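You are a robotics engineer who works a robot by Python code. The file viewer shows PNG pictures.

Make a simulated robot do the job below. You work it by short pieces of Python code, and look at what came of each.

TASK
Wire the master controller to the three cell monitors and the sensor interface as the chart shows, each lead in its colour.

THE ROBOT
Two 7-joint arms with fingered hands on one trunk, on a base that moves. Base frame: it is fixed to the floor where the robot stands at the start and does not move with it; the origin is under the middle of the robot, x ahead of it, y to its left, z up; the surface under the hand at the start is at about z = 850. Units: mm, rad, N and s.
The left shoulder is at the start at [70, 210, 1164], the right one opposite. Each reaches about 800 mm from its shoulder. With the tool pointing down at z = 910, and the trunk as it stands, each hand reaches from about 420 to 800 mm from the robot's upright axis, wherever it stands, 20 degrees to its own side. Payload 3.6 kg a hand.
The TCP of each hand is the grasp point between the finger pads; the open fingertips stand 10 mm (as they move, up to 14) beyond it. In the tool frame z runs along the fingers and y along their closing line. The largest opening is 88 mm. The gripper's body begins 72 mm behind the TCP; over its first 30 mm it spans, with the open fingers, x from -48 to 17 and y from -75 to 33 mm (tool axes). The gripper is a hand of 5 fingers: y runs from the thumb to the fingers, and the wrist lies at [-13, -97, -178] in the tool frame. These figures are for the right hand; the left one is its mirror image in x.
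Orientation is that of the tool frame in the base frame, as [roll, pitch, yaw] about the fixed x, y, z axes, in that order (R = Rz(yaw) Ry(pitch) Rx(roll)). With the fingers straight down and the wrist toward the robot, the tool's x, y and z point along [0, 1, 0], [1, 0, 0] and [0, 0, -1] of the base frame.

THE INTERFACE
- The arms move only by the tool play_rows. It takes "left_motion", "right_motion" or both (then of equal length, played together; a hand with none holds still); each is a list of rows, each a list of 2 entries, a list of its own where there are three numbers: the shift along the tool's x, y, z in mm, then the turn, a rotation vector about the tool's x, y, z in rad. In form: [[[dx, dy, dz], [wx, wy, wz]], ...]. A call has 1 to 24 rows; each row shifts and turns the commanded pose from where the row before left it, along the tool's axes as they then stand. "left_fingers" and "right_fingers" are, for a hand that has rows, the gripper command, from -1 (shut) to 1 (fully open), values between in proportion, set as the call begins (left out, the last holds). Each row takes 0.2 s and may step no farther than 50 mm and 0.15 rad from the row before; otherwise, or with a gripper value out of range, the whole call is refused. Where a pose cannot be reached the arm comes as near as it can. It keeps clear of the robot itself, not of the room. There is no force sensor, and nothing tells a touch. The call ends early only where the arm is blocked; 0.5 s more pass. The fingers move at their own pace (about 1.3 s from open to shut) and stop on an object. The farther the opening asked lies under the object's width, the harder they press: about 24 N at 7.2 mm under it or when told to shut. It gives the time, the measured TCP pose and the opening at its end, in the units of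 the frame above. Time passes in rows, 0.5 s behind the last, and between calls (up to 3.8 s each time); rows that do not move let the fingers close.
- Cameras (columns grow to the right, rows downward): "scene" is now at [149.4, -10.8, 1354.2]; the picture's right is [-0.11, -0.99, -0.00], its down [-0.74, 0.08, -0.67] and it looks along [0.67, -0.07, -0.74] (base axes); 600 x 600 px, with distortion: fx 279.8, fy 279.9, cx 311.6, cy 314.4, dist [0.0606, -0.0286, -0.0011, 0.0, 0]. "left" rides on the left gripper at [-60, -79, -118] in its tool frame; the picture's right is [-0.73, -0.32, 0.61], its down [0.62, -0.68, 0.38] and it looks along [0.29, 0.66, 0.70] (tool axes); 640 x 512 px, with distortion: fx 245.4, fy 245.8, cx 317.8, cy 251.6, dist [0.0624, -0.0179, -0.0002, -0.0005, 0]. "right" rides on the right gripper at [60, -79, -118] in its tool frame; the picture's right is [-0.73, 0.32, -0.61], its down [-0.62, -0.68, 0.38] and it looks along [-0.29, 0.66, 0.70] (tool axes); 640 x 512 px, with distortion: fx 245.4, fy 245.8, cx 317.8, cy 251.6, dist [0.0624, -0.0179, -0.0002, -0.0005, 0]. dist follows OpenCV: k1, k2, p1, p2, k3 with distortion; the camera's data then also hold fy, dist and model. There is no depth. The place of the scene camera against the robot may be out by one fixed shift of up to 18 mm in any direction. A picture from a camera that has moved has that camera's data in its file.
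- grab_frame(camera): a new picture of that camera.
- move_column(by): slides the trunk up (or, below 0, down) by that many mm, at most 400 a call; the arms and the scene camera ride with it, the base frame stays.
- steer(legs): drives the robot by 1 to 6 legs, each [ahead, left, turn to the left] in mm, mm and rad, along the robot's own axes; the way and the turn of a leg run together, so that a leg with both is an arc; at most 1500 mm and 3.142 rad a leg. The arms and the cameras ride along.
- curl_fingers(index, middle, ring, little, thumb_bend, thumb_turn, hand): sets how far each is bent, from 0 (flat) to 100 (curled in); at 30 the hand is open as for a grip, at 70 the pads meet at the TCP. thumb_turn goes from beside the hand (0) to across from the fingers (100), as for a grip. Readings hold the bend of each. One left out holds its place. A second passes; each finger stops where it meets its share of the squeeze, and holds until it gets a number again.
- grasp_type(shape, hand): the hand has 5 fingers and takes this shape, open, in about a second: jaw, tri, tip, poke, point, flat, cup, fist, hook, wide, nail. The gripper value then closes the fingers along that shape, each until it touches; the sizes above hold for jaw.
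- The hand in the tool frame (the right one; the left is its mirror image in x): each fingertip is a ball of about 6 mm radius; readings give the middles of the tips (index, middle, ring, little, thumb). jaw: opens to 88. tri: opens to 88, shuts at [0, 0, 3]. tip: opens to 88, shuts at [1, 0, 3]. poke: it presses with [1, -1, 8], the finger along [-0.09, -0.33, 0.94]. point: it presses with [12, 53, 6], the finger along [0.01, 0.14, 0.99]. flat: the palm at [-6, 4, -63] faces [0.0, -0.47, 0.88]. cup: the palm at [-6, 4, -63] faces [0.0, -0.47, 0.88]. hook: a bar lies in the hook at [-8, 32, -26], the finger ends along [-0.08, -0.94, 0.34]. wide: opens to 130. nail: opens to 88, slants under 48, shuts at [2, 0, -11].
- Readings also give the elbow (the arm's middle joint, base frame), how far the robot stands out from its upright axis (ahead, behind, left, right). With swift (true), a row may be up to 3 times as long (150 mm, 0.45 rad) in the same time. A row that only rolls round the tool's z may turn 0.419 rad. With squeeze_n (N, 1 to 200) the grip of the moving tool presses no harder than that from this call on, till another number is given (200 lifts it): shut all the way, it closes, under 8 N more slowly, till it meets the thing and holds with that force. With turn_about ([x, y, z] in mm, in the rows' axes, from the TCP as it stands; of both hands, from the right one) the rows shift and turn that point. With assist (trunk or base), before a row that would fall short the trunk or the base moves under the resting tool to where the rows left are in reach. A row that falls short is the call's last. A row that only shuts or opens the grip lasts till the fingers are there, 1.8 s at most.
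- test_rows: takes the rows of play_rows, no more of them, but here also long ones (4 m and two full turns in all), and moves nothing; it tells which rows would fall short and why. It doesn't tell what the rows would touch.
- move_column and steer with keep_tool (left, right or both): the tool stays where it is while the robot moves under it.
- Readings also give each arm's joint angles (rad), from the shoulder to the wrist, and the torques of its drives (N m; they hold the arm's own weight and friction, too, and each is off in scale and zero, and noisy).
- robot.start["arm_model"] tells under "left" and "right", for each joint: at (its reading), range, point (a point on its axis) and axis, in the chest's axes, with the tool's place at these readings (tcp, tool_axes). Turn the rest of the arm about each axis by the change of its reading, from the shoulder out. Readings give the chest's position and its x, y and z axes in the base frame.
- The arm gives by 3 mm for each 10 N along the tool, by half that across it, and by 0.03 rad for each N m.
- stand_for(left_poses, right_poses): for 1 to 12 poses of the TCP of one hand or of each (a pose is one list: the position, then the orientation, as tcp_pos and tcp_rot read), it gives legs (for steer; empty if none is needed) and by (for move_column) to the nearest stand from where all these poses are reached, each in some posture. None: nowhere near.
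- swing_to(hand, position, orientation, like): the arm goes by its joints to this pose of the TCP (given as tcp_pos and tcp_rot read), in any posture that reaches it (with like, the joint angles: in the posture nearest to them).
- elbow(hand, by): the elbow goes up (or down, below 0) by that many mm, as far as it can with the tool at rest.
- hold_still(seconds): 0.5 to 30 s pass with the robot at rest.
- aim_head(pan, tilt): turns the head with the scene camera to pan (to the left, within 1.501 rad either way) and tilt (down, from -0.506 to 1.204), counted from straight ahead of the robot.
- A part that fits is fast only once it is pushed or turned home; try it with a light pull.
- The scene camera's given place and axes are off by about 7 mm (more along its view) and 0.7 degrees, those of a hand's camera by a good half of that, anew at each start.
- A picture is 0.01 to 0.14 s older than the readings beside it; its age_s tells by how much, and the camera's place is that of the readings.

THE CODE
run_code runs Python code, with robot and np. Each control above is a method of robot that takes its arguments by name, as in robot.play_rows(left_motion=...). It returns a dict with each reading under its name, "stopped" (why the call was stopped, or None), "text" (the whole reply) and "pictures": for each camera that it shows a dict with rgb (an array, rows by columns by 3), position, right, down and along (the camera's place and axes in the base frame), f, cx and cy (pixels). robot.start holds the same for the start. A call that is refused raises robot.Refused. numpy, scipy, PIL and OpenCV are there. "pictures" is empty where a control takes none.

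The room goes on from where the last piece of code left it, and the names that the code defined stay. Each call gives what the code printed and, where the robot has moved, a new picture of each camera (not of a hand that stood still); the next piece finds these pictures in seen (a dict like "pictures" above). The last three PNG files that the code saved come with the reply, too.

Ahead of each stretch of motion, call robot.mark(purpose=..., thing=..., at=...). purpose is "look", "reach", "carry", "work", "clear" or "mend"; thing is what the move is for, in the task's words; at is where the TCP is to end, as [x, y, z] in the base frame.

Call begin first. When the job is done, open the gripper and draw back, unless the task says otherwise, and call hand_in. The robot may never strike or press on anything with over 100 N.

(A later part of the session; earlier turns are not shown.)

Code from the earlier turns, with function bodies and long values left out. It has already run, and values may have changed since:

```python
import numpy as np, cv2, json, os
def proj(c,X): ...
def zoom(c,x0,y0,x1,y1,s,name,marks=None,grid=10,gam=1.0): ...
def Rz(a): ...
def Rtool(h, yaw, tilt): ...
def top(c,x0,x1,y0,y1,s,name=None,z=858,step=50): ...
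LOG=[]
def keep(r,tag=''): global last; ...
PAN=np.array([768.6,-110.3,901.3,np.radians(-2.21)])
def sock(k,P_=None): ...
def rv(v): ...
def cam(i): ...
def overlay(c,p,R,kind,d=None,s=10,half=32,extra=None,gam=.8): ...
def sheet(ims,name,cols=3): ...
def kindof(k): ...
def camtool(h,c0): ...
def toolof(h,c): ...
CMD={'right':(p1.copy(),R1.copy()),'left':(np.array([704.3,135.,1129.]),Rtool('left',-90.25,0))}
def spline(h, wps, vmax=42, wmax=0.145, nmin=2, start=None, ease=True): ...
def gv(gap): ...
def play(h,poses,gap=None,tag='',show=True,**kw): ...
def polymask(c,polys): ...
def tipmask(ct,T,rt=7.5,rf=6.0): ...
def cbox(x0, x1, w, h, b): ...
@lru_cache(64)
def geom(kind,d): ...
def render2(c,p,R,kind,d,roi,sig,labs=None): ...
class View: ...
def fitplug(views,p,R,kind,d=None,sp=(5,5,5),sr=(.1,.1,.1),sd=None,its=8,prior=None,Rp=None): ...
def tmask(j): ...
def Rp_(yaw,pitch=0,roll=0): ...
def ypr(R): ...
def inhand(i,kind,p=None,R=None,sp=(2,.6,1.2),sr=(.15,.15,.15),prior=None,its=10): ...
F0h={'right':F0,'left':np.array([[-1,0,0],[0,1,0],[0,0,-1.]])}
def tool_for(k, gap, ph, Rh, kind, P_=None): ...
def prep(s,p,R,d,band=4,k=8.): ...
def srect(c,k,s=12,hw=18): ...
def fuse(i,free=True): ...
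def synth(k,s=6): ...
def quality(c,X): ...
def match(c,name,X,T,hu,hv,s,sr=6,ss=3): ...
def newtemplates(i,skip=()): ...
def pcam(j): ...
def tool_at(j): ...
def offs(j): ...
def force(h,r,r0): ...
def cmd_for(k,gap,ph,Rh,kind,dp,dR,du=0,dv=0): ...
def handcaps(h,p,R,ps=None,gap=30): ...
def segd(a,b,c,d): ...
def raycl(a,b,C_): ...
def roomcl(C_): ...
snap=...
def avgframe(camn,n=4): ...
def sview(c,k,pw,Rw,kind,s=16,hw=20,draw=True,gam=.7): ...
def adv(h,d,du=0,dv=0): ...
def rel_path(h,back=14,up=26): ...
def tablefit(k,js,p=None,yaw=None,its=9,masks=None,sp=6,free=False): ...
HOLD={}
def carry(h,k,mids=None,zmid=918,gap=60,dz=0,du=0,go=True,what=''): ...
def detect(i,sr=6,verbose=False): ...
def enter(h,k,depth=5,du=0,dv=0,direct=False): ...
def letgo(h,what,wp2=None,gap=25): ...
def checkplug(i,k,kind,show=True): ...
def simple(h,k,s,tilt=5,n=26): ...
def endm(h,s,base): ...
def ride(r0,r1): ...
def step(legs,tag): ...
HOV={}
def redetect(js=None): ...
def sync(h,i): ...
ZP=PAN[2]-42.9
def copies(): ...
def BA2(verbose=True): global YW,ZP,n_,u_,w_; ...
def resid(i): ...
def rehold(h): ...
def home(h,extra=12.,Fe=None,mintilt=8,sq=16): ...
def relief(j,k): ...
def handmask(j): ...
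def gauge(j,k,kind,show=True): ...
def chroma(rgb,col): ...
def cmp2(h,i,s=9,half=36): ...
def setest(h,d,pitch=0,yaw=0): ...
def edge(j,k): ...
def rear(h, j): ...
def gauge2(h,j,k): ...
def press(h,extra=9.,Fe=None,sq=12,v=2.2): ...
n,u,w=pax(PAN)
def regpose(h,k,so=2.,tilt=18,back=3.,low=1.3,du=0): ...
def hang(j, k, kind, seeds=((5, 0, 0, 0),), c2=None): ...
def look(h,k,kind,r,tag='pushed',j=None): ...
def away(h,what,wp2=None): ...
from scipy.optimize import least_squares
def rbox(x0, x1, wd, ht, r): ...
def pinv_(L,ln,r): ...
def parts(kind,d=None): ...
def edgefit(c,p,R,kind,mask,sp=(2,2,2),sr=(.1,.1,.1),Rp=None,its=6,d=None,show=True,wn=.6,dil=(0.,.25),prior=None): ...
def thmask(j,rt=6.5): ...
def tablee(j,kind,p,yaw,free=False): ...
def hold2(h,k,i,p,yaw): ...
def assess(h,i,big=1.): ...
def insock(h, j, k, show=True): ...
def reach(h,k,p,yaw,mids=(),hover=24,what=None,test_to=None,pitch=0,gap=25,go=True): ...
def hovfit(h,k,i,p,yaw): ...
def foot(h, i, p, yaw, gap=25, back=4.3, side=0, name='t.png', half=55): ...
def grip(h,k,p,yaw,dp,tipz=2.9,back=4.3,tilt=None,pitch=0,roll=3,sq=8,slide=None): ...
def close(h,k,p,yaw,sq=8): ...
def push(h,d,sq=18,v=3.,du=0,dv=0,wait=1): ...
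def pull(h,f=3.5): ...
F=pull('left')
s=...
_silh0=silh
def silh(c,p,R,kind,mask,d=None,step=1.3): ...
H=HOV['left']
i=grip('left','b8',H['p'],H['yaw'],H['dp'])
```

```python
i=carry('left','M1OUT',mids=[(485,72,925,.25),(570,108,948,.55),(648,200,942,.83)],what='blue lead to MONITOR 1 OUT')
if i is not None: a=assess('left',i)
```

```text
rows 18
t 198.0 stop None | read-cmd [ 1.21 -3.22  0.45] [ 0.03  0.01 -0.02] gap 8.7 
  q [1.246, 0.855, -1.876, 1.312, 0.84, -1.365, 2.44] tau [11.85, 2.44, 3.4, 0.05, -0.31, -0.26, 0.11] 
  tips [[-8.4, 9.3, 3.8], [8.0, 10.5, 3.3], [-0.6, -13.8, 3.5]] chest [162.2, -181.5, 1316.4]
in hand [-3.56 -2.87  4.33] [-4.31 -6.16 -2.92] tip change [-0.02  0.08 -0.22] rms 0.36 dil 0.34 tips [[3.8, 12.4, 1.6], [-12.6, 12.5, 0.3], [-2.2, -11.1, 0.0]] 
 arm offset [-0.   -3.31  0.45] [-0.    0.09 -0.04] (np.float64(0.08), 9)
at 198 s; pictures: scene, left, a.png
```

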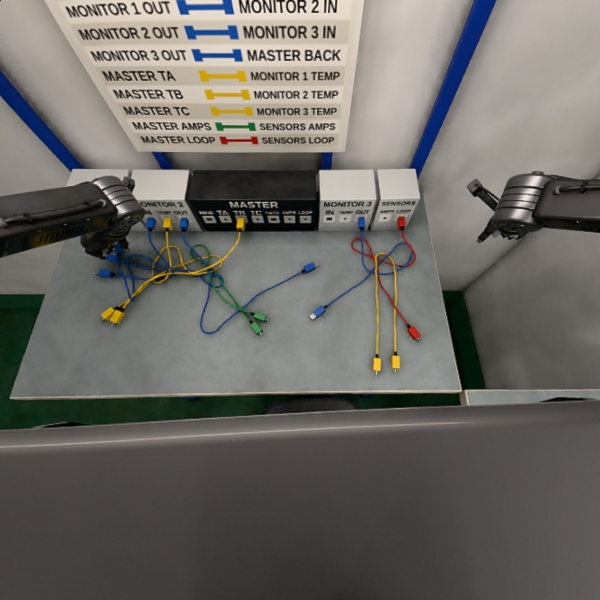

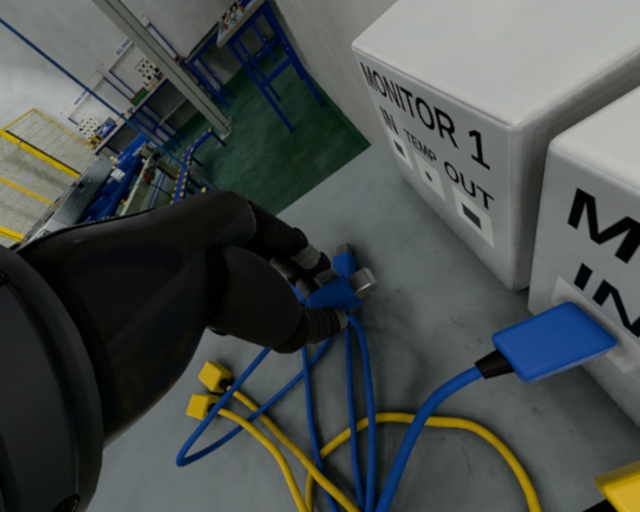

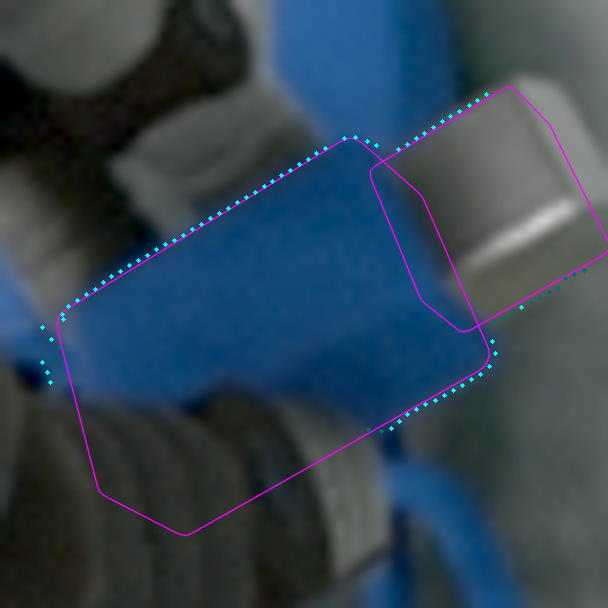

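```python
def enter(h,k,depth=5,du=0,dv=0):
    H=HOLD[h];kind=kindof(H['k']);ph,Rh=H['est'];A=lambda g:cmd_for(k,g,ph,Rh,kind,H['dp'],H['dR'],du,dv);H['A']=A;H['sock']=k;H['depth']=depth
    H['r0']=play(h,spline(h,[A(22),A(5.5)],vmax=15),tag='mouth '+k,show=False)
    j=snap(h,'mouth '+k,lm=False,free=False);e=toolof(h,LOG[j]['c'])[0]-CMD[h][0];d=.4*(e-H['dp']);d-=n*(d@n);print('mouth offset',e,'was',H['dp'],'trim',-d);H['dp']=H['dp']+d
    robot.mark(purpose='work',thing='plug into '+k,at=[round(float(v)) for v in sock(k)-n*15])
    r=play(h,[A(3.5)]+spline(h,[A(-depth)],vmax=3,nmin=3,start=A(3.5)),tag='enter '+k);F=force(h,r,H['r0']);print('F',F)
    j=snap(h,'entered '+k,free=False);H['so']=insock(h,j,k);return F
H=HOLD['left'];H['dp'][1]=-2.9
F=enter('left','M1OUT',depth=5)
```

```text
mouth offset [ 3.03 -4.24  6.7 ] was [-0.   -2.9   0.45] trim [ 0.02  0.48 -2.5 ]
t 200.9 stop None | read-cmd [ 1.25 -3.32  0.38] [ 0.08  0.26 -0.15] gap 8.0 
  q [1.243, 0.613, -1.885, 0.85, 0.965, -1.239, 2.217] tau [16.02, 2.2, 2.94, -0.7, -0.72, 0.26, 0.19] 
  tips [[-7.1, 7.2, 3.0], [7.6, 8.8, 2.2], [2.5, -10.1, 2.3]] chest [161.5, -182.3, 1318.0]
F [ 2.81 -0.48  1.11]
tcp-panel 24.0 edge -1.7 | stands out 10.9 (sd 0.5) moved in pinch [-5.2  0.7  0.6] turn [-1.2 -1.3  0.1] | u,w -1.3 -2.0 rms 0.15 n 13
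at 201 s; pictures: scene, left, a.png
```

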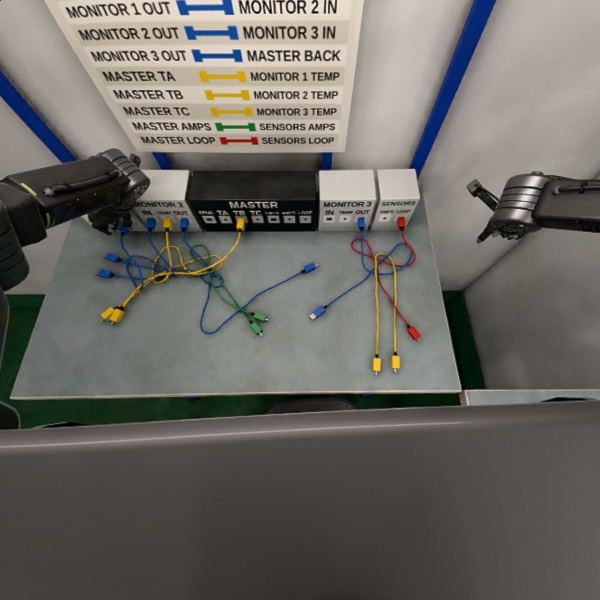

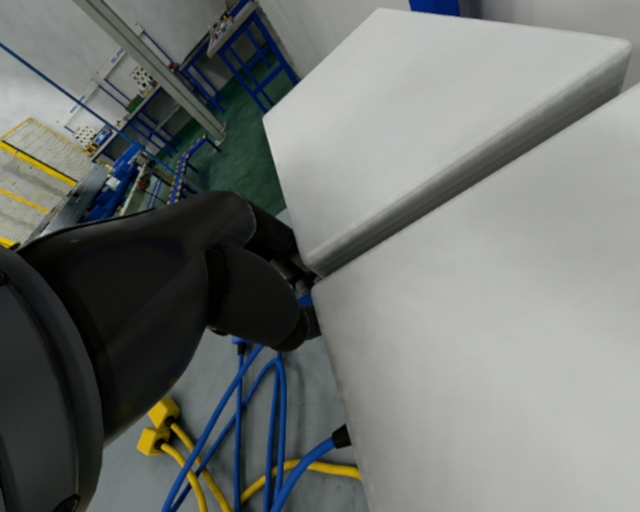

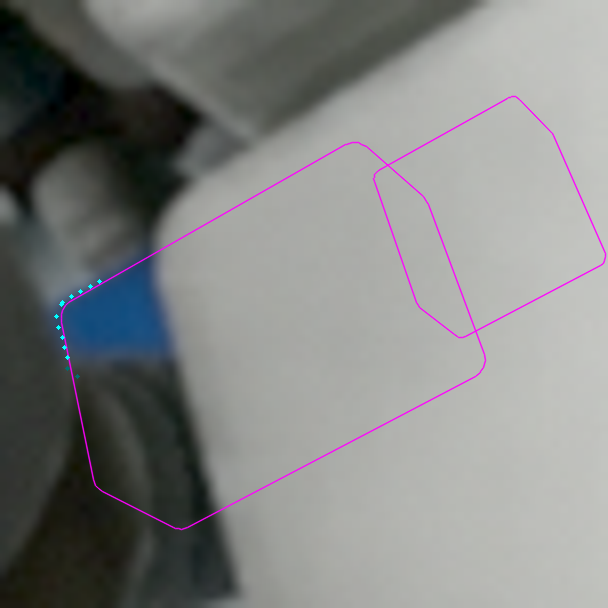

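```python
j=len(LOG)-1;jm=j-1;print(LOG[j]['tag'],LOG[jm]['tag'],LOG[jm]['r']['left_fingertips'],LOG[jm]['r']['left_finger_gap'],LOG[jm]['r']['left_bend'],last['left_bend'])
s=snap('scene','M1OUT miss');c=pcam(s)
a=overlay(c,sock('M1OUT')-n*25,Rz(PAN[3]),'f',s=12,half=28,gam=.6)
sheet([zoom(LOG[jm]['c'],265,245,349,329,8,None,grid=0,gam=.55),zoom(LOG[j]['c'],265,245,349,329,8,None,grid=0,gam=.55),a],'a.png')
print(toolof('left',cam(jm))[0]-LOG[jm]['cmd']['left'][0],toolof('left',cam(j))[0]-CMD['left'][0])
```

```text
entered M1OUT mouth M1OUT [[-7.0, 8.5, 5.1], [8.0, 10.5, 3.3], [21.4, -4.4, -55.0], [31.1, -4.7, -59.6], [-0.6, -13.8, 3.5]] 8.6 [66.0, 66.0, 100.0, 100.0, 65.0, 100.0] [70.0, 68.0, 100.0, 100.0, 66.0, 100.0]
[ 1.09 -1.22  2.03] [ 2.35 -2.89  0.28]
at 201 s; pictures: none, as the robot has not moved
```

View a.png

```text
The path a.png is not an absolute path, it should start with `/`. Maybe you meant /a.png?
```

```python
sheet([zoom(LOG[jm]['c'],265,245,349,329,8,None,grid=0,gam=.55),zoom(LOG[j]['c'],265,245,349,329,8,None,grid=0,gam=.55),a],'b.png')
import os;print(os.getcwd())
```

```text
/workdir/runs/start0
at 201 s; pictures: none, as the robot has not moved
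```

View /workdir/runs/start0/b.png

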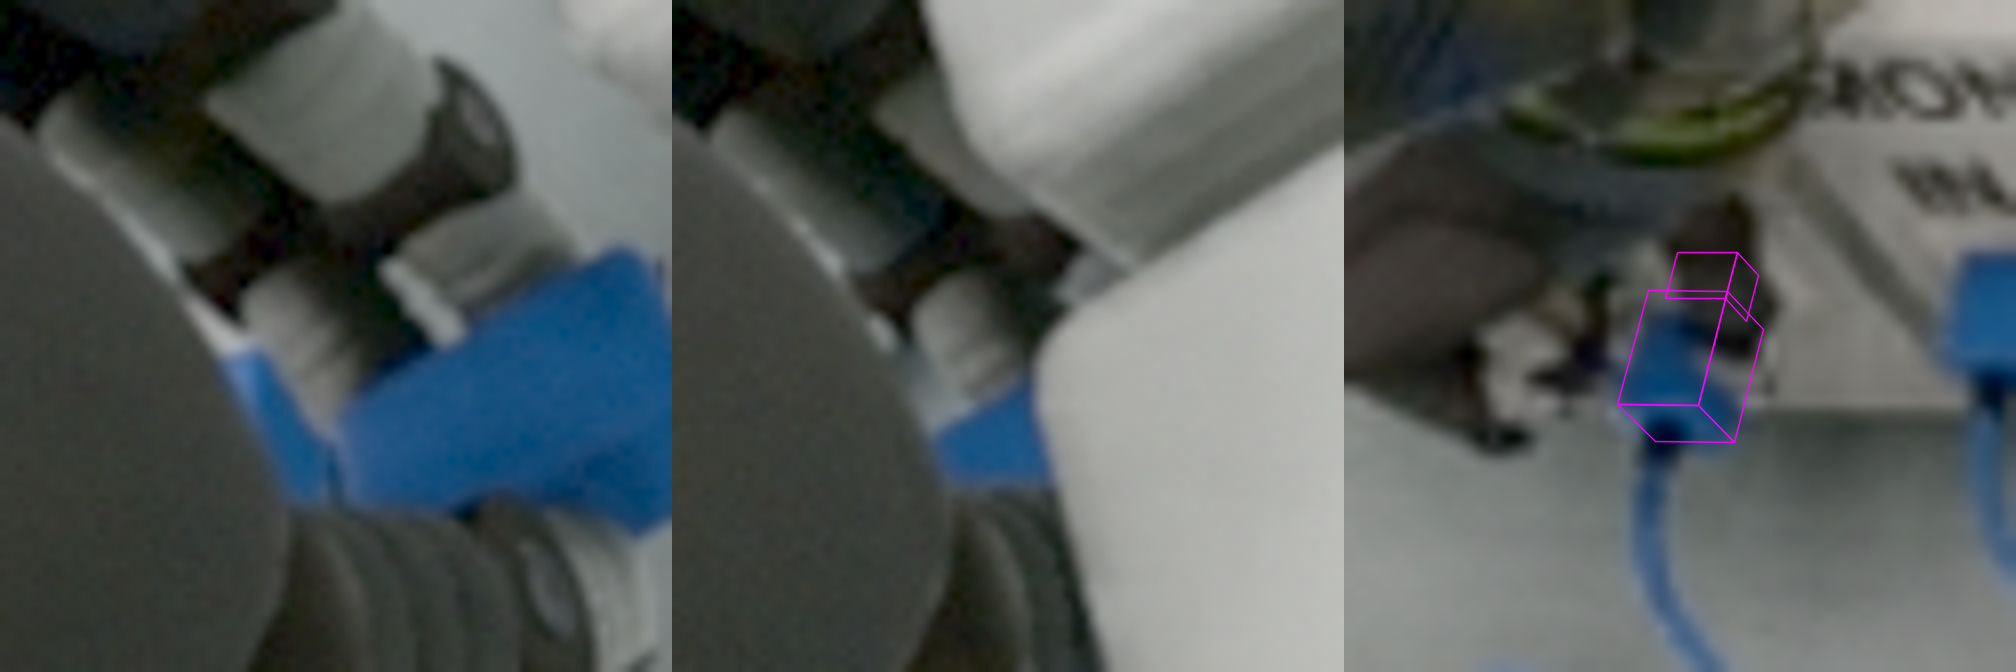

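```python
robot.mark(purpose='mend',thing='blue plug for MONITOR 1 OUT',at=[round(float(v)) for v in adv('left',-42,0,2.5)[0]])
r=play('left',spline('left',[adv('left',-10),adv('left',-42,0,2.5)],vmax=9,nmin=3),tag='back M1OUT')
i=snap('left','back M1OUT');print(last['left_bend'])
zoom(LOG[i]['c'],275,235,395,345,7,'a.png',grid=0,gam=.55)
```

```text
t 203.6 stop None | read-cmd [ 0.91 -1.76  0.28] [ 0.09  0.15 -0.15] gap 8.5 
  q [1.278, 0.775, -1.934, 1.162, 0.908, -1.299, 2.368] tau [13.58, 2.78, 3.08, -0.2, -0.43, -0.28, 0.07] 
  tips [[-7.1, 7.2, 3.0], [7.6, 8.8, 2.2], [1.2, -10.2, 1.4]] chest [161.6, -180.8, 1319.6]
[69.0, 68.0, 100.0, 100.0, 65.0, 100.0]
at 204 s; pictures: scene, left, a.png
```

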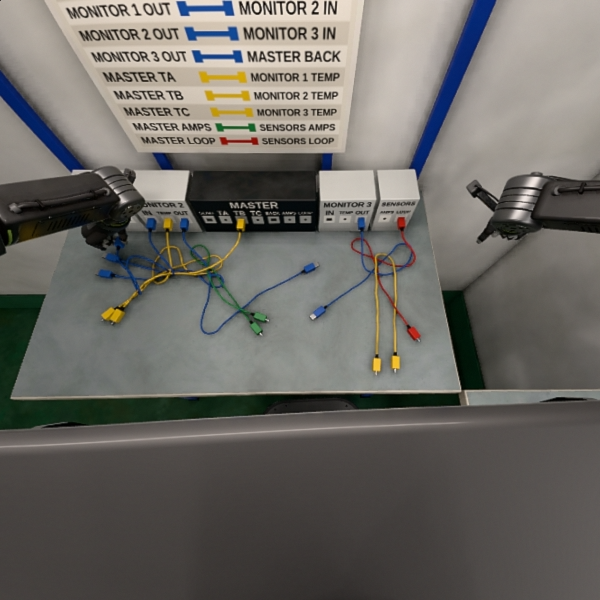

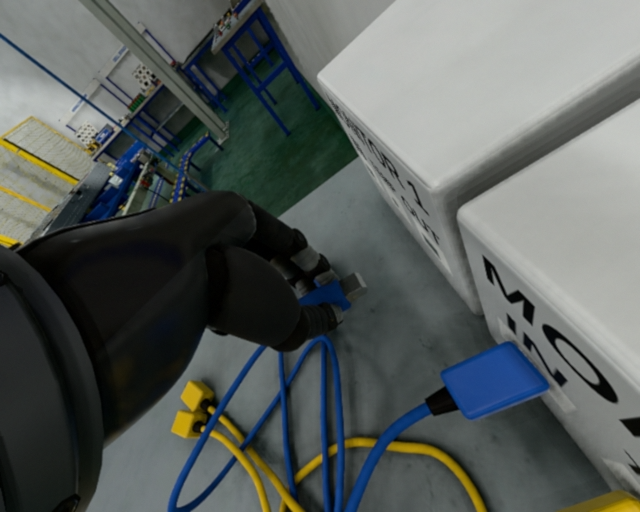

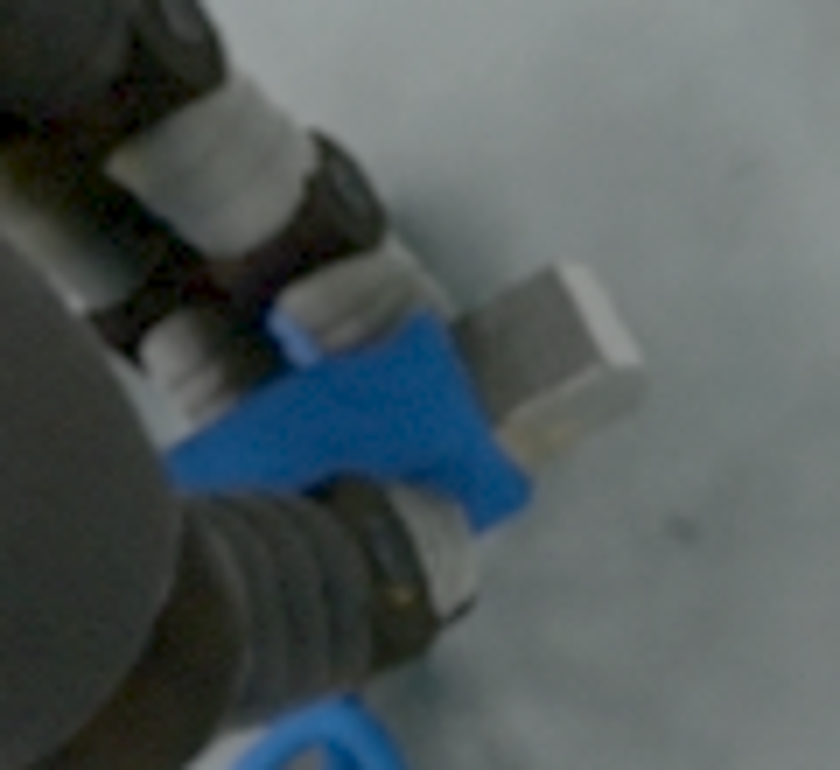

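```python
H=HOLD['left'];ct=camtool('left',LOG[i]['c']);ph,Rh=H['table'];ims=[]
for dz,ro in((4,0),(4,15),(4,-15)):
    p,R,I=edgefit(ct,ph+[6,1.5,dz],Rh@Rp_(0,0,ro),'f',thmask(i),sp=(4,.5,3),sr=(.3,.15,.08),its=9,dil=(.25,.1));T=np.array(last['left_fingertips'])
    print(p,ypr(F0h['left'].T@R),'rms %.2f'%I['rms'],np.round((T[[0,1,4]]-p)@R,1).tolist());ims.append(I['im'])
sheet(ims,'a.png');top(pcam(i),640,800,150,330,5,'t.png',z=853,step=20);print(tool_at(i)[0],LOG[i]['c']['position'])
```

```text
[ 2.21 -0.88  4.37] [-6.89 -5.01 -2.88] rms 0.25 [[8.1, 9.0, 2.5], [-6.7, 8.9, 2.0], [1.9, -9.3, 2.7]]
[ 2.16 -0.87  4.39] [-7.94 -3.55  1.19] rms 0.25 [[8.0, 9.3, 1.7], [-6.8, 8.9, 1.6], [2.1, -9.0, 3.3]]
[ 2.26 -0.89  4.35] [-6.14 -6.23 -6.2 ] rms 0.28 [[8.2, 8.7, 3.2], [-6.5, 8.9, 2.4], [1.7, -9.4, 2.1]]
[717.28 256.26 903.64] [ 766.86  173.73 1023.47]
at 204 s; pictures: a.png, t.png
```

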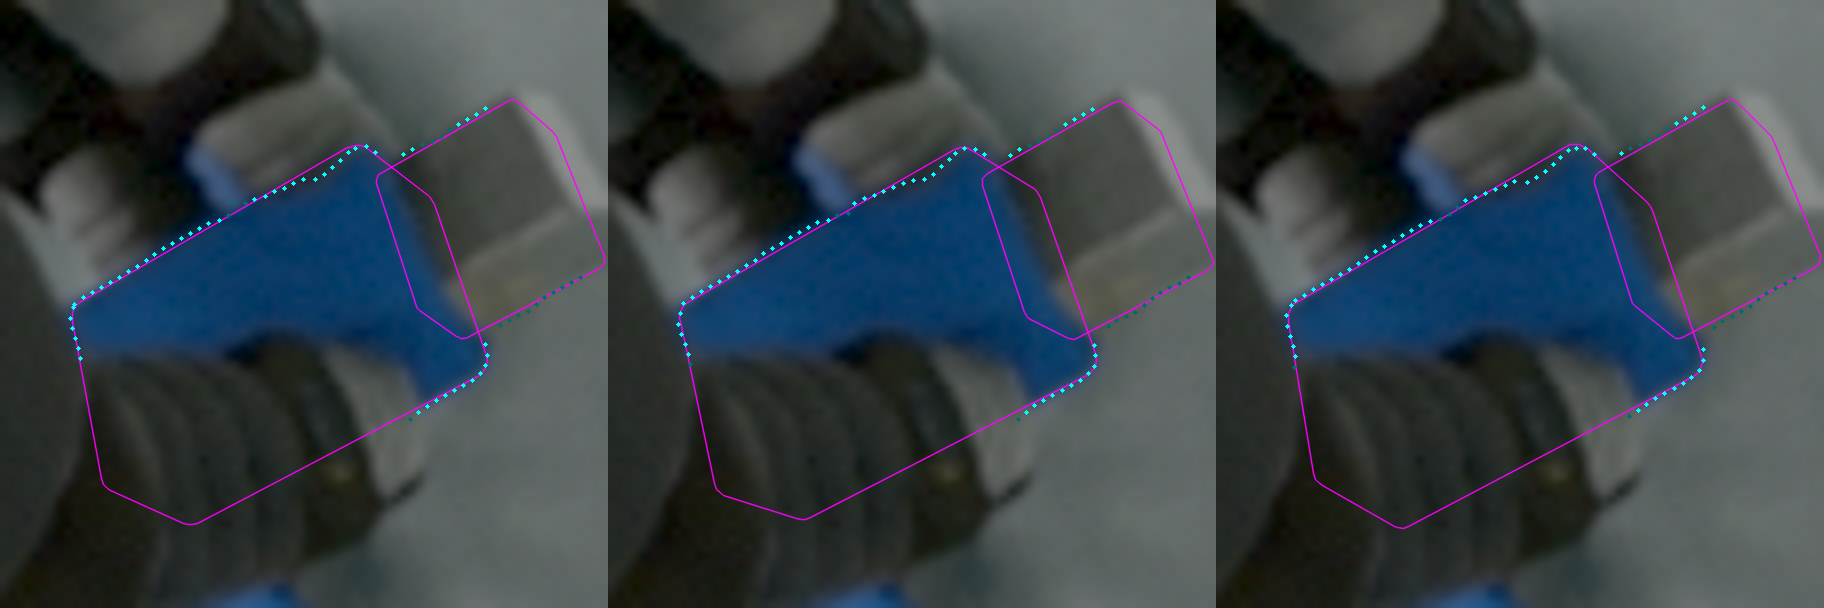

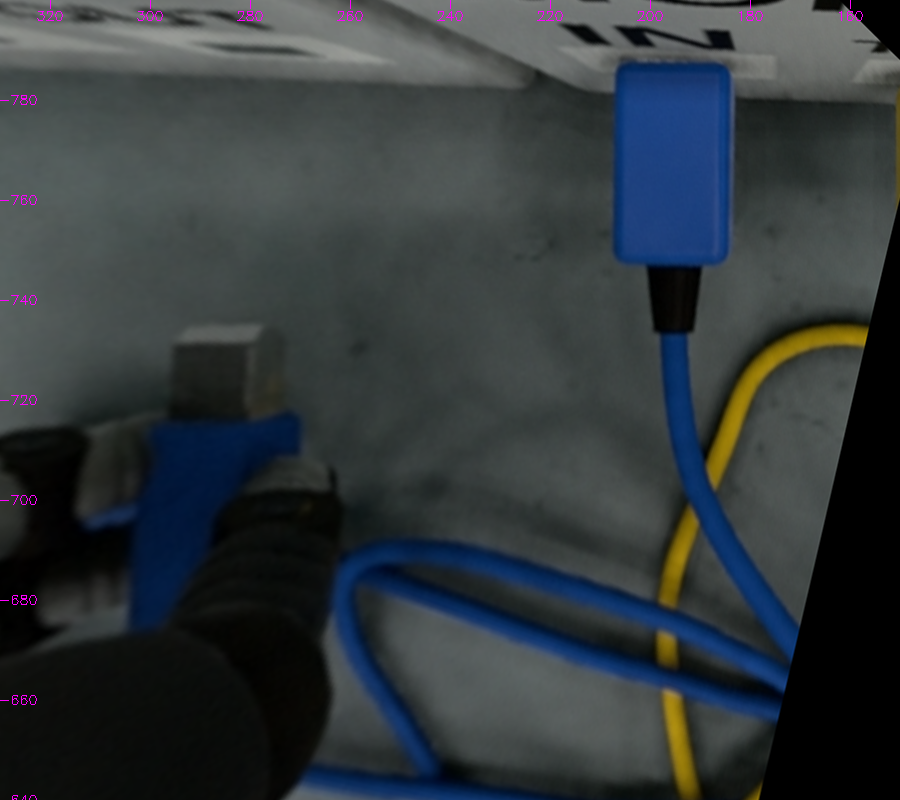

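```python
R=Rtool('left',-12,7)@rv([-np.radians(3),0,0]);f=Rp_(-19)[:,0];pp_=np.array([722,249,ZP]);dp=np.array([.5,-1.5,1.3])
g=(pp_+2.4*f-2.9*R[:,2]+R[:,1]*.9-dp+[0,0,.3],R)
robot.mark(purpose='mend',thing='blue plug for MONITOR 1 OUT',at=[round(float(v)) for v in g[0]])
r=play('left',spline('left',[(g[0]+[0,0,10],R),g],vmax=13,wmax=.08,nmin=3),tag='set b8');print(force('left',r,LOG[i]['r']))
r=play('left',[CMD['left']]*2+spline('left',[(g[0]-7*f,R)],vmax=3.5,nmin=2),gap=22,tag='ease b8')
j=snap('left','eased b8',free=False);a=hold2('left','b8',j,pp_,-19);sheet([a],'a.png')
```

```text
t 205.1 stop None | read-cmd [2.13 0.78 3.83] [0.27 0.36 0.13] gap 8.6 
  q [1.19, 0.747, -1.957, 1.105, 0.778, -1.1, 2.292] tau [11.4, 2.36, 2.6, -0.13, -0.19, -0.03, 0.1] 
  tips [[-7.1, 7.2, 3.0], [7.6, 8.8, 2.2], [1.2, -10.2, 1.4]] chest [161.3, -181.1, 1319.7]
[ 1.11  0.62 -4.83]
t 207.6 stop None | read-cmd [ 2.54 -0.8   1.83] [0.27 0.36 0.13] gap 17.3 
  q [1.19, 0.766, -1.958, 1.138, 0.763, -1.107, 2.309] tau [12.87, 3.43, 2.49, -0.13, -0.27, -0.31, 0.12] 
  tips [[-7.0, 13.1, 2.7], [6.5, 11.8, 2.7], [-0.7, -14.8, 2.1]] chest [161.5, -181.0, 1319.6]
closed: tool-cmd [ 1.49 -0.89  1.82] in hand [-3.11  0.57  4.16] [ 5.31 -6.84 -2.46] rms 0.17 dil 0.26 tips in plug [[4.8, 12.0, 2.6], [-8.6, 12.0, 1.0], [-4.0, -15.1, 0.9]]
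at 208 s; pictures: scene, left, a.png
```

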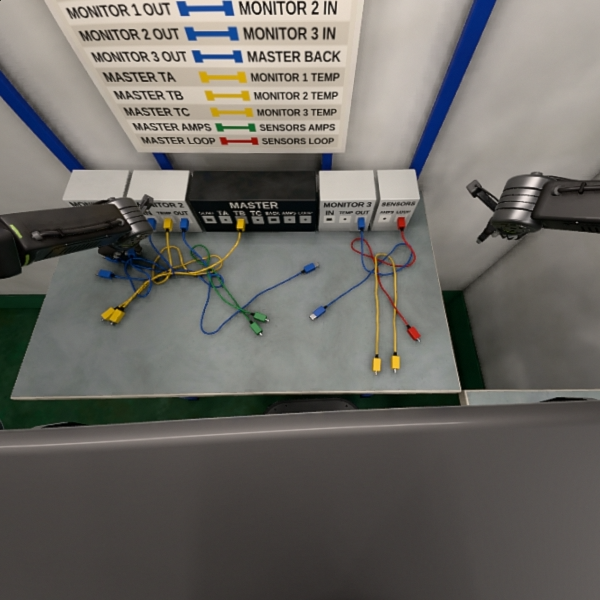

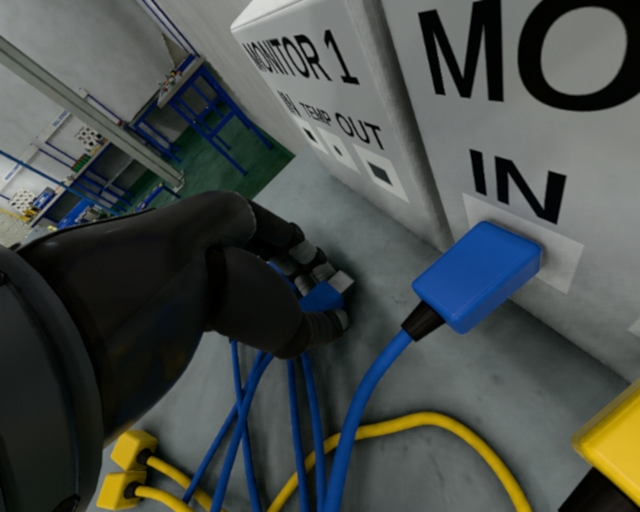

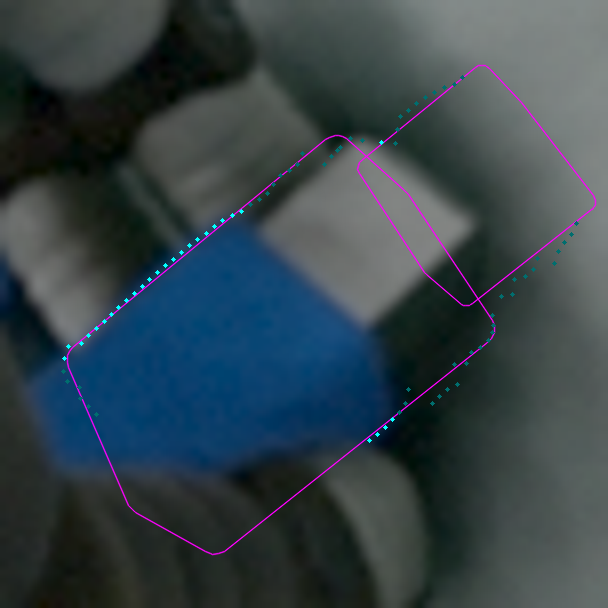

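```python
pt,Rt=tool_at(j)
best=None
for yw in(-8,-2,4):
  for bk in (3,6):
    p,R,I=tablee(j,'f',pt+Rt@[bk,0,4],yw)
    print(p,ypr(R),I['rms'])
    if best is None or I['rms']<best[2]['rms']: best=(p,R,I)
pw,Rw,V=tablefit('b8',(j,),p=pt+Rt@[5,-1,4],yaw=-2,masks=[thmask(j)]);print(pw,ypr(Rw),V[0].err)
p,R,I=tablee(j,'f',pw,ypr(Rw)[0]);print(p,ypr(R),I['rms'],Rt.T@(p-pt),ypr(F0h['left'].T@Rt.T@R),last['left_bend'])
sheet([overlay(V[0].c,pw,Rw,'f',s=8,half=38,gam=.6),I['im']],'a.png')
```

```text
[718.65 252.48 856.75] [-3.25  0.    0.  ] 0.1672571312333313
[712.04 252.81 856.75] [-2.08  0.    0.  ] 0.15046382877335454
[718.66 252.48 856.75] [-3.08  0.    0.  ] 0.16043157211126757
[712.04 252.8  856.75] [-1.94 -0.    0.  ] 0.1485241164582163
[718.66 252.48 856.75] [-3.08  0.    0.  ] 0.16043157211126757
[712.04 252.8  856.75] [-1.94 -0.    0.  ] 0.1485241164582163
[714.7  253.06 856.75] [-4.69 -0.    0.  ] 5.281048808785374
[712.09 252.8  856.75] [-2.01  0.    0.  ] 0.14996368844422978 [ 6.79 -0.61  2.95] [ 9.61 -7.01 -1.94] [64.0, 65.0, 99.0, 100.0, 61.0, 100.0]
at 208 s; pictures: a.png
```

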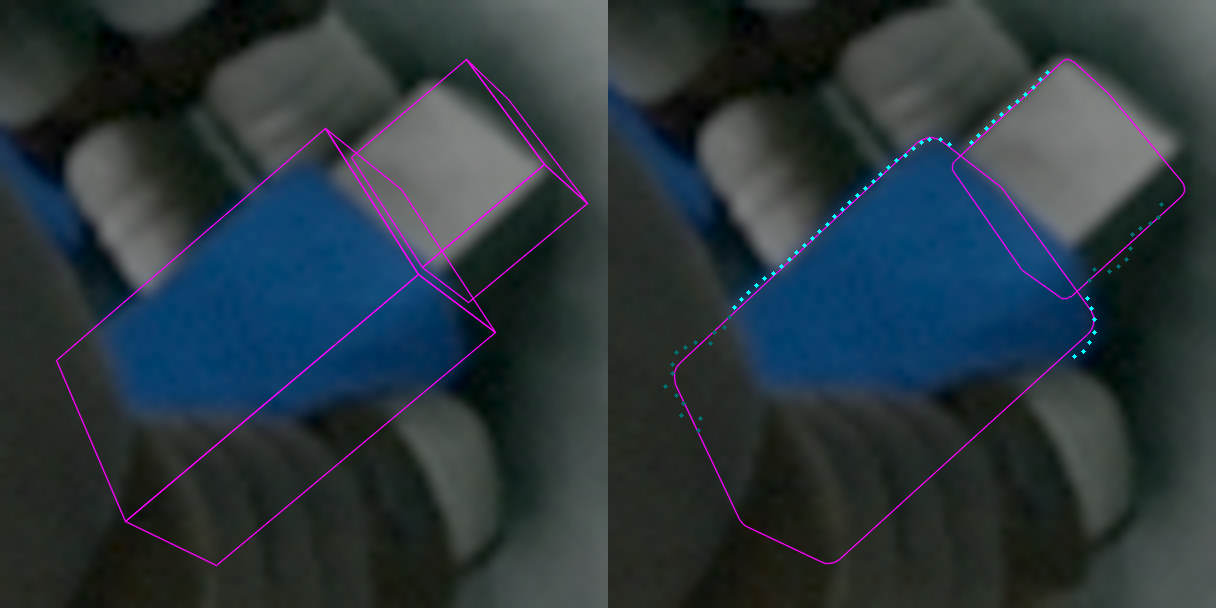

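```python
c=pcam(j);ce=proj(c,pw+Rw[:,0]*4)[0];x0,y0=int(ce[0]-38),int(ce[1]-38)
U=np.array([[425,82],[548,172],[440,268],[335,168],[308,165],[150,297],[462,345]])/8-.5+[x0,y0]
def res(z):
    R=Rp_(*z[3:]);X=np.array([[25,6,3.5],[25,-6,3.5],[14,-6,3.5],[14,6,3.5],[13.4,7.4,5.5]])@R.T+z[:3];q=proj(c,X);r_=(q-U[:5]).ravel()
    a,b=proj(c,np.array([[13,7.6,5.6],[-13,7.6,5.6]])@R.T+z[:3]);t=(b-a)/np.linalg.norm(b-a);r_=np.r_[r_,(U[5]-a)@[t[1],-t[0]]*2]
    low=min((V_@R.T+z[:3])[:,2].min() for V_ in parts('f'));return np.r_[r_,(low-850.75)*1.5]
for s0 in([10,-10,0],[0,10,0],[10,0,15],[20,-20,-10]):
    o=least_squares(res,np.r_[712,253,858,s0]);print(o.x,o.cost)
p,R,I=edgefit(c,o.x[:3],Rp_(*o.x[3:]),'f',thmask(j)*handmask(j) if False else thmask(j),sp=(1,1,1),sr=(.05,.05,.05));print(p,ypr(R))
sheet([overlay(c,o.x[:3],Rp_(*o.x[3:]),'f',s=8,half=45,gam=.5),zoom(c,230,220,410,400,4,None,grid=0,gam=.55)],'a.png')
s=snap('scene','b8 down');top(pcam(s),520,800,150,380,4,'t.png')
```

```text
[713.88 247.9  861.96  12.65 -16.42  10.98] 1.9521492173498893
[713.88 247.9  861.96  12.65 -16.42  10.98] 1.9521492064675863
[713.88 247.9  861.96  12.65 -16.42  10.98] 1.9521491867817864
[713.88 247.9  861.96  12.65 -16.42  10.98] 1.9521492346626634
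[713.24 248.08 862.32] [ 12.54 -16.86  10.69]
at 208 s; pictures: a.png, t.png
```

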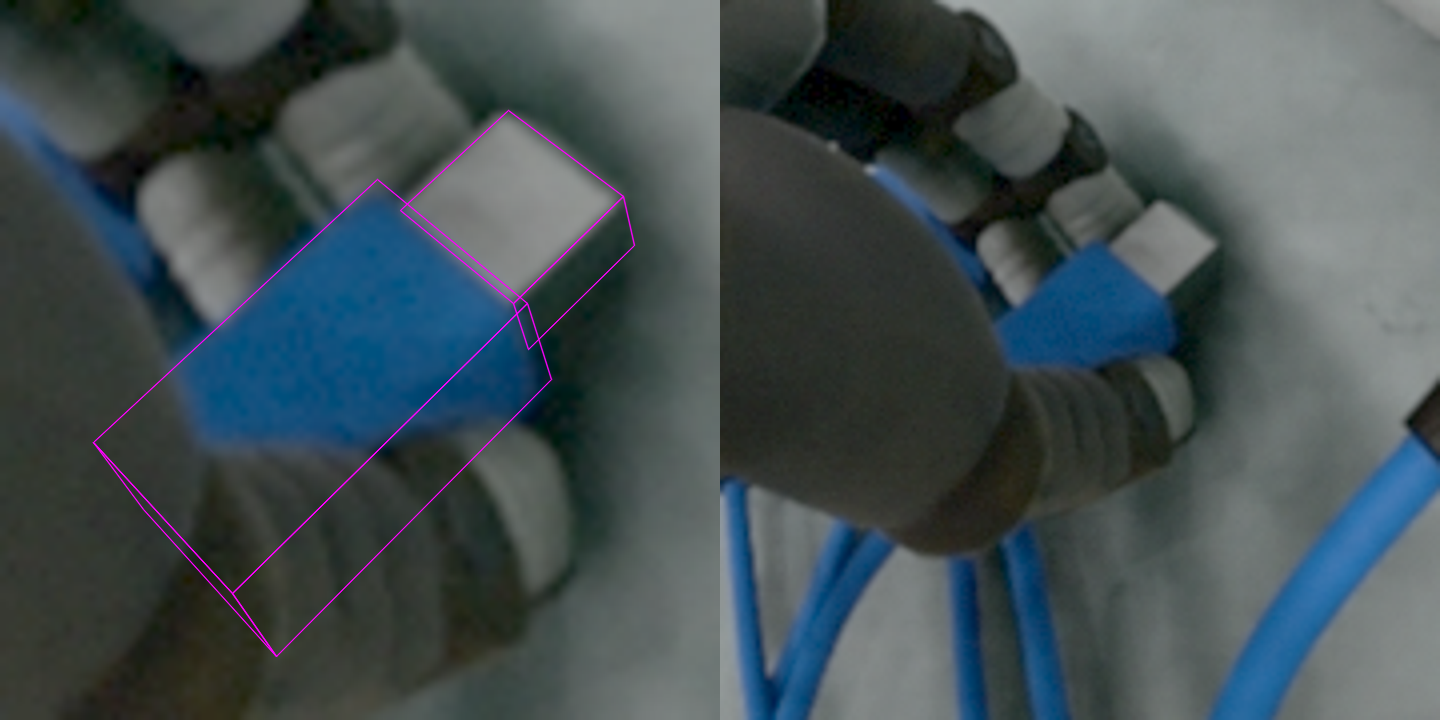

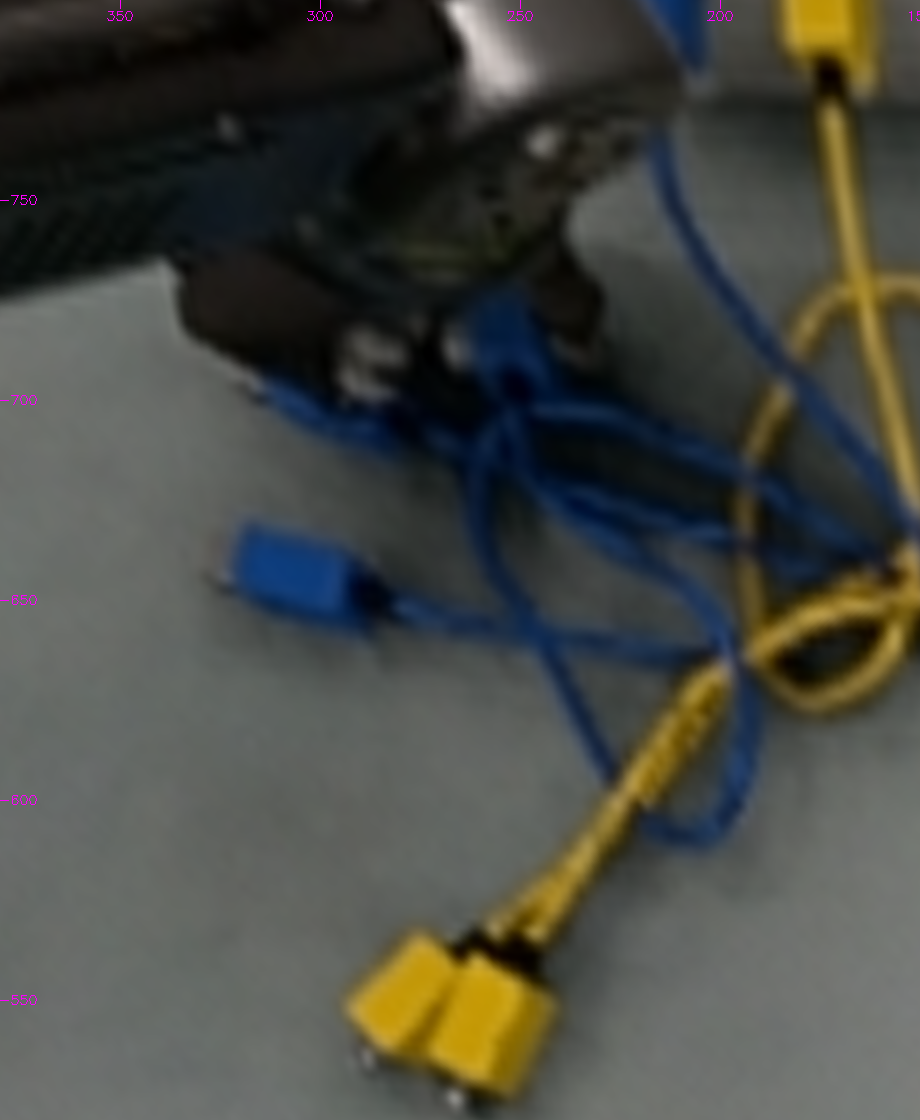

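```python
R=Rtool('left',2,7)@rv([-np.radians(1),0,0]);G_=np.array([709.8,247.2,863.1]);dp=np.array([1.5,-1.0,1.0])
g=(G_-R@np.array([0,-1.,2.4])-dp,R);print(g[0]-CMD['left'][0])
r=play('left',spline('left',[(CMD['left'][0]+[0,0,3],CMD['left'][1]),g],vmax=3.5,wmax=.07,nmin=4),gap=25,tag='shift b8')
j=snap('left','shifted b8',free=False);zoom(LOG[j]['c'],275,235,395,345,8,'a.png',grid=10,gam=.5)
```

```text
[-8.98 -3.66  5.83]
t 209.5 stop None | read-cmd [0.93 0.05 0.  ] [ 0.05  0.41 -0.01] gap 23.4 
  q [1.203, 0.733, -1.939, 1.094, 0.909, -1.222, 2.409] tau [12.63, 2.62, 3.12, -0.47, -0.2, -0.24, 0.03] 
  tips [[-6.9, 17.1, 3.1], [6.5, 16.2, 3.9], [-0.8, -18.8, 2.2]] chest [162.3, -180.1, 1317.7]
at 210 s; pictures: scene, left, a.png
```

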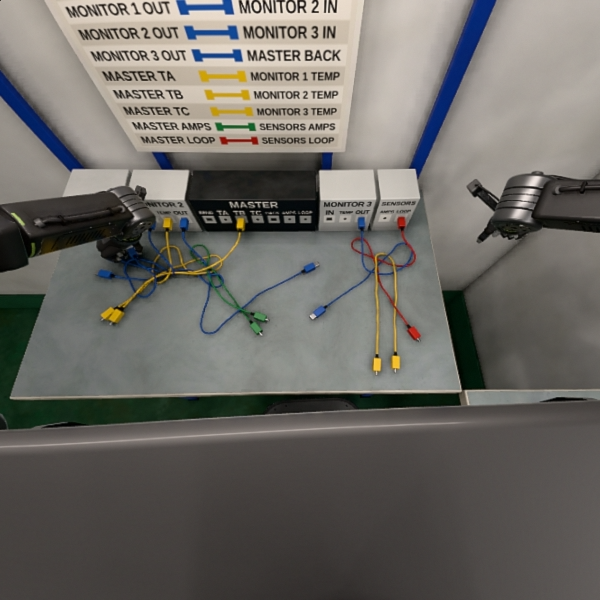

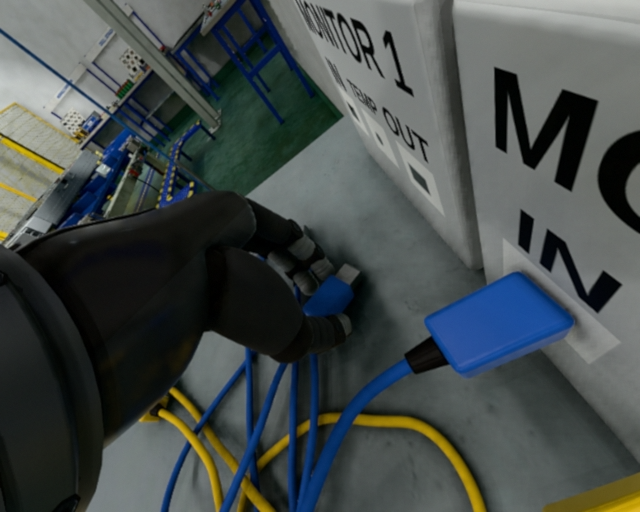

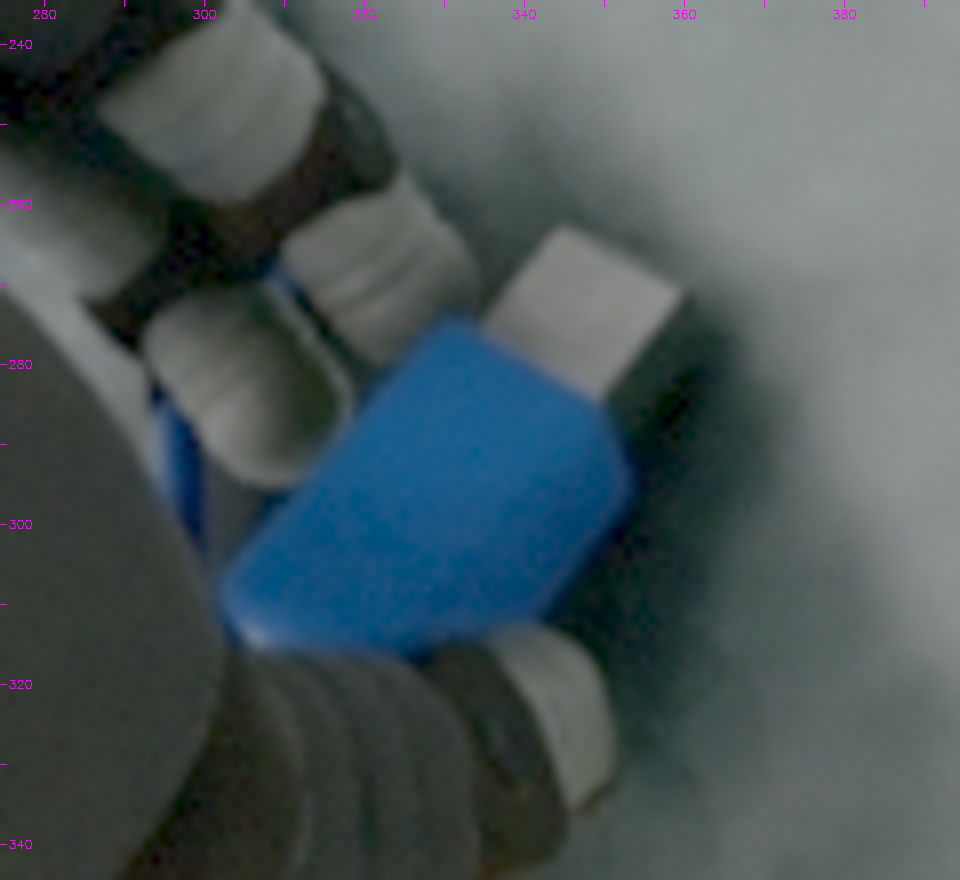

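```python
def cornerfit(j,U,z0,table=True):
    c=pcam(j);U=np.array(U,float)
    def res(z):
        R=Rp_(*z[3:]);X=np.array([[25,6,3.5],[25,-6,3.5],[14,-6,3.5],[14,6,3.5],[13.5,7.5,5.6],[-13.5,7.5,5.6]])@R.T+z[:3];r_=(proj(c,X)-U).ravel()
        low=min((V_@R.T+z[:3])[:,2].min() for V_ in parts('f'));return np.r_[r_,(low-850.75)*1.5]
    o=least_squares(res,z0);p,R=o.x[:3],Rp_(*o.x[3:]);pt,Rt=tool_at(j);T=np.array(LOG[j]['r']['left_fingertips'])[[0,1,4]]@Rt.T+pt
    print(o.x,'cost %.1f'%o.cost,'tips in plug',np.round((T-p)@R,1).tolist());return p,R,overlay(c,p,R,'f',s=8,half=42,gam=.5)
U=np.array([[563,225],[686,294],[603,402],[480,330],[452,312],[213,595]])/8-.5+[275,235]
p,R,a=cornerfit(j,U,np.r_[712,248,861,20,-15,15])
p2,R2,I=edgefit(pcam(j),p,R,'f',thmask(j),sp=(1,1,.5),sr=(.07,.05,.05));print(p2,ypr(R2),I['rms']);sheet([a,I['im']],'a.png')
```

```text
[711.39 246.52 860.83  31.7  -13.08   9.72] cost 1.1 tips in plug [[13.3, 15.0, 2.5], [2.2, 19.8, -3.3], [-9.1, -13.7, 1.8]]
[711.01 246.35 860.95] [ 31.81 -13.35   8.  ] 0.2047901568312113
at 210 s; pictures: a.png
```

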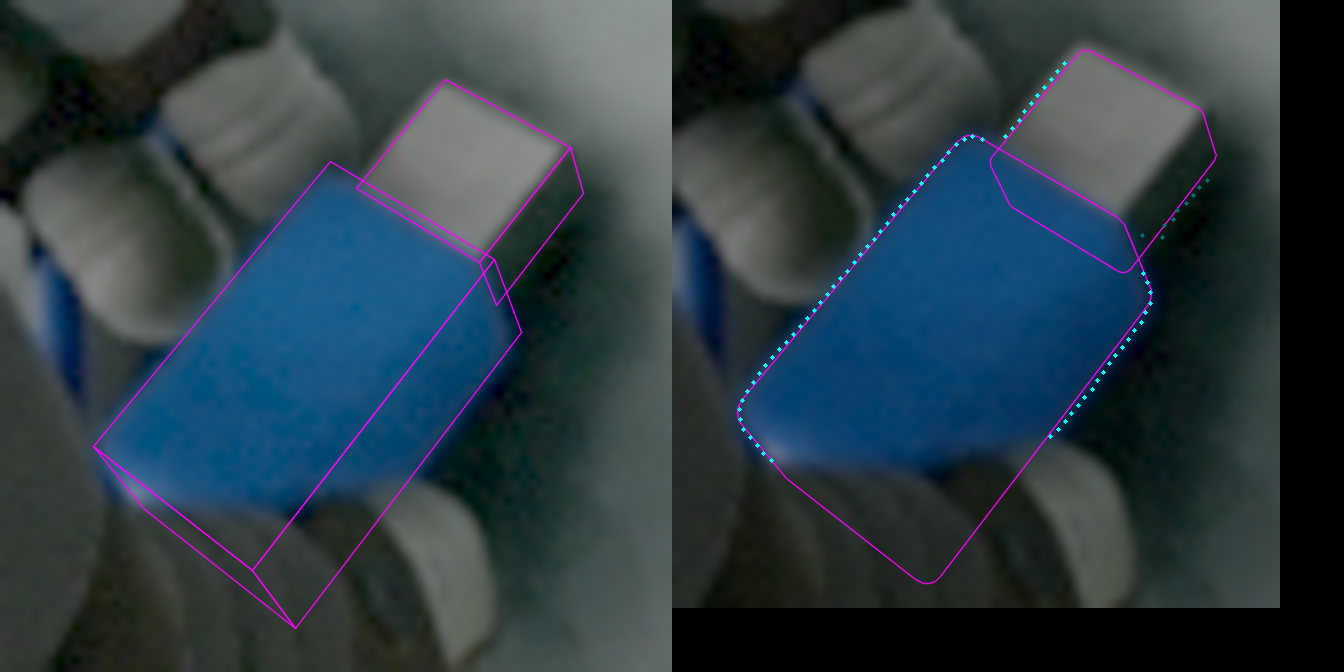

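```python
R=Rtool('left',17,9)@rv([np.radians(1),0,0]);G_=np.array([707.5,244.0,861.7]);dp=np.array([1.0,-.3,.5])
g=(G_-R@np.array([0,-1.,2.6])-dp,R);print(g[0]-CMD['left'][0])
r=play('left',spline('left',[g],vmax=3,wmax=.1,nmin=3),tag='shift b8',show=False)
r=play('left',[CMD['left']],gap=0,squeeze_n=6,tag='close b8')
j=snap('left','closed b8',free=False);zoom(LOG[j]['c'],275,235,395,345,8,'a.png',grid=10,gam=.5)
```

```text
[-2.16 -3.97 -0.75]
t 212.1 stop None | read-cmd [1.39 0.42 0.95] [ 0.23  0.38 -0.01] gap 15.2 
  q [1.171, 0.682, -1.862, 1.0, 0.995, -1.318, 2.545] tau [13.26, 3.0, 2.51, -0.11, -0.23, -0.29, 0.06] 
  tips [[-7.3, 14.1, 4.2], [7.1, 7.1, 3.9], [0.2, -18.9, 1.4]] chest [162.4, -180.1, 1317.7]
at 212 s; pictures: scene, left, a.png
```

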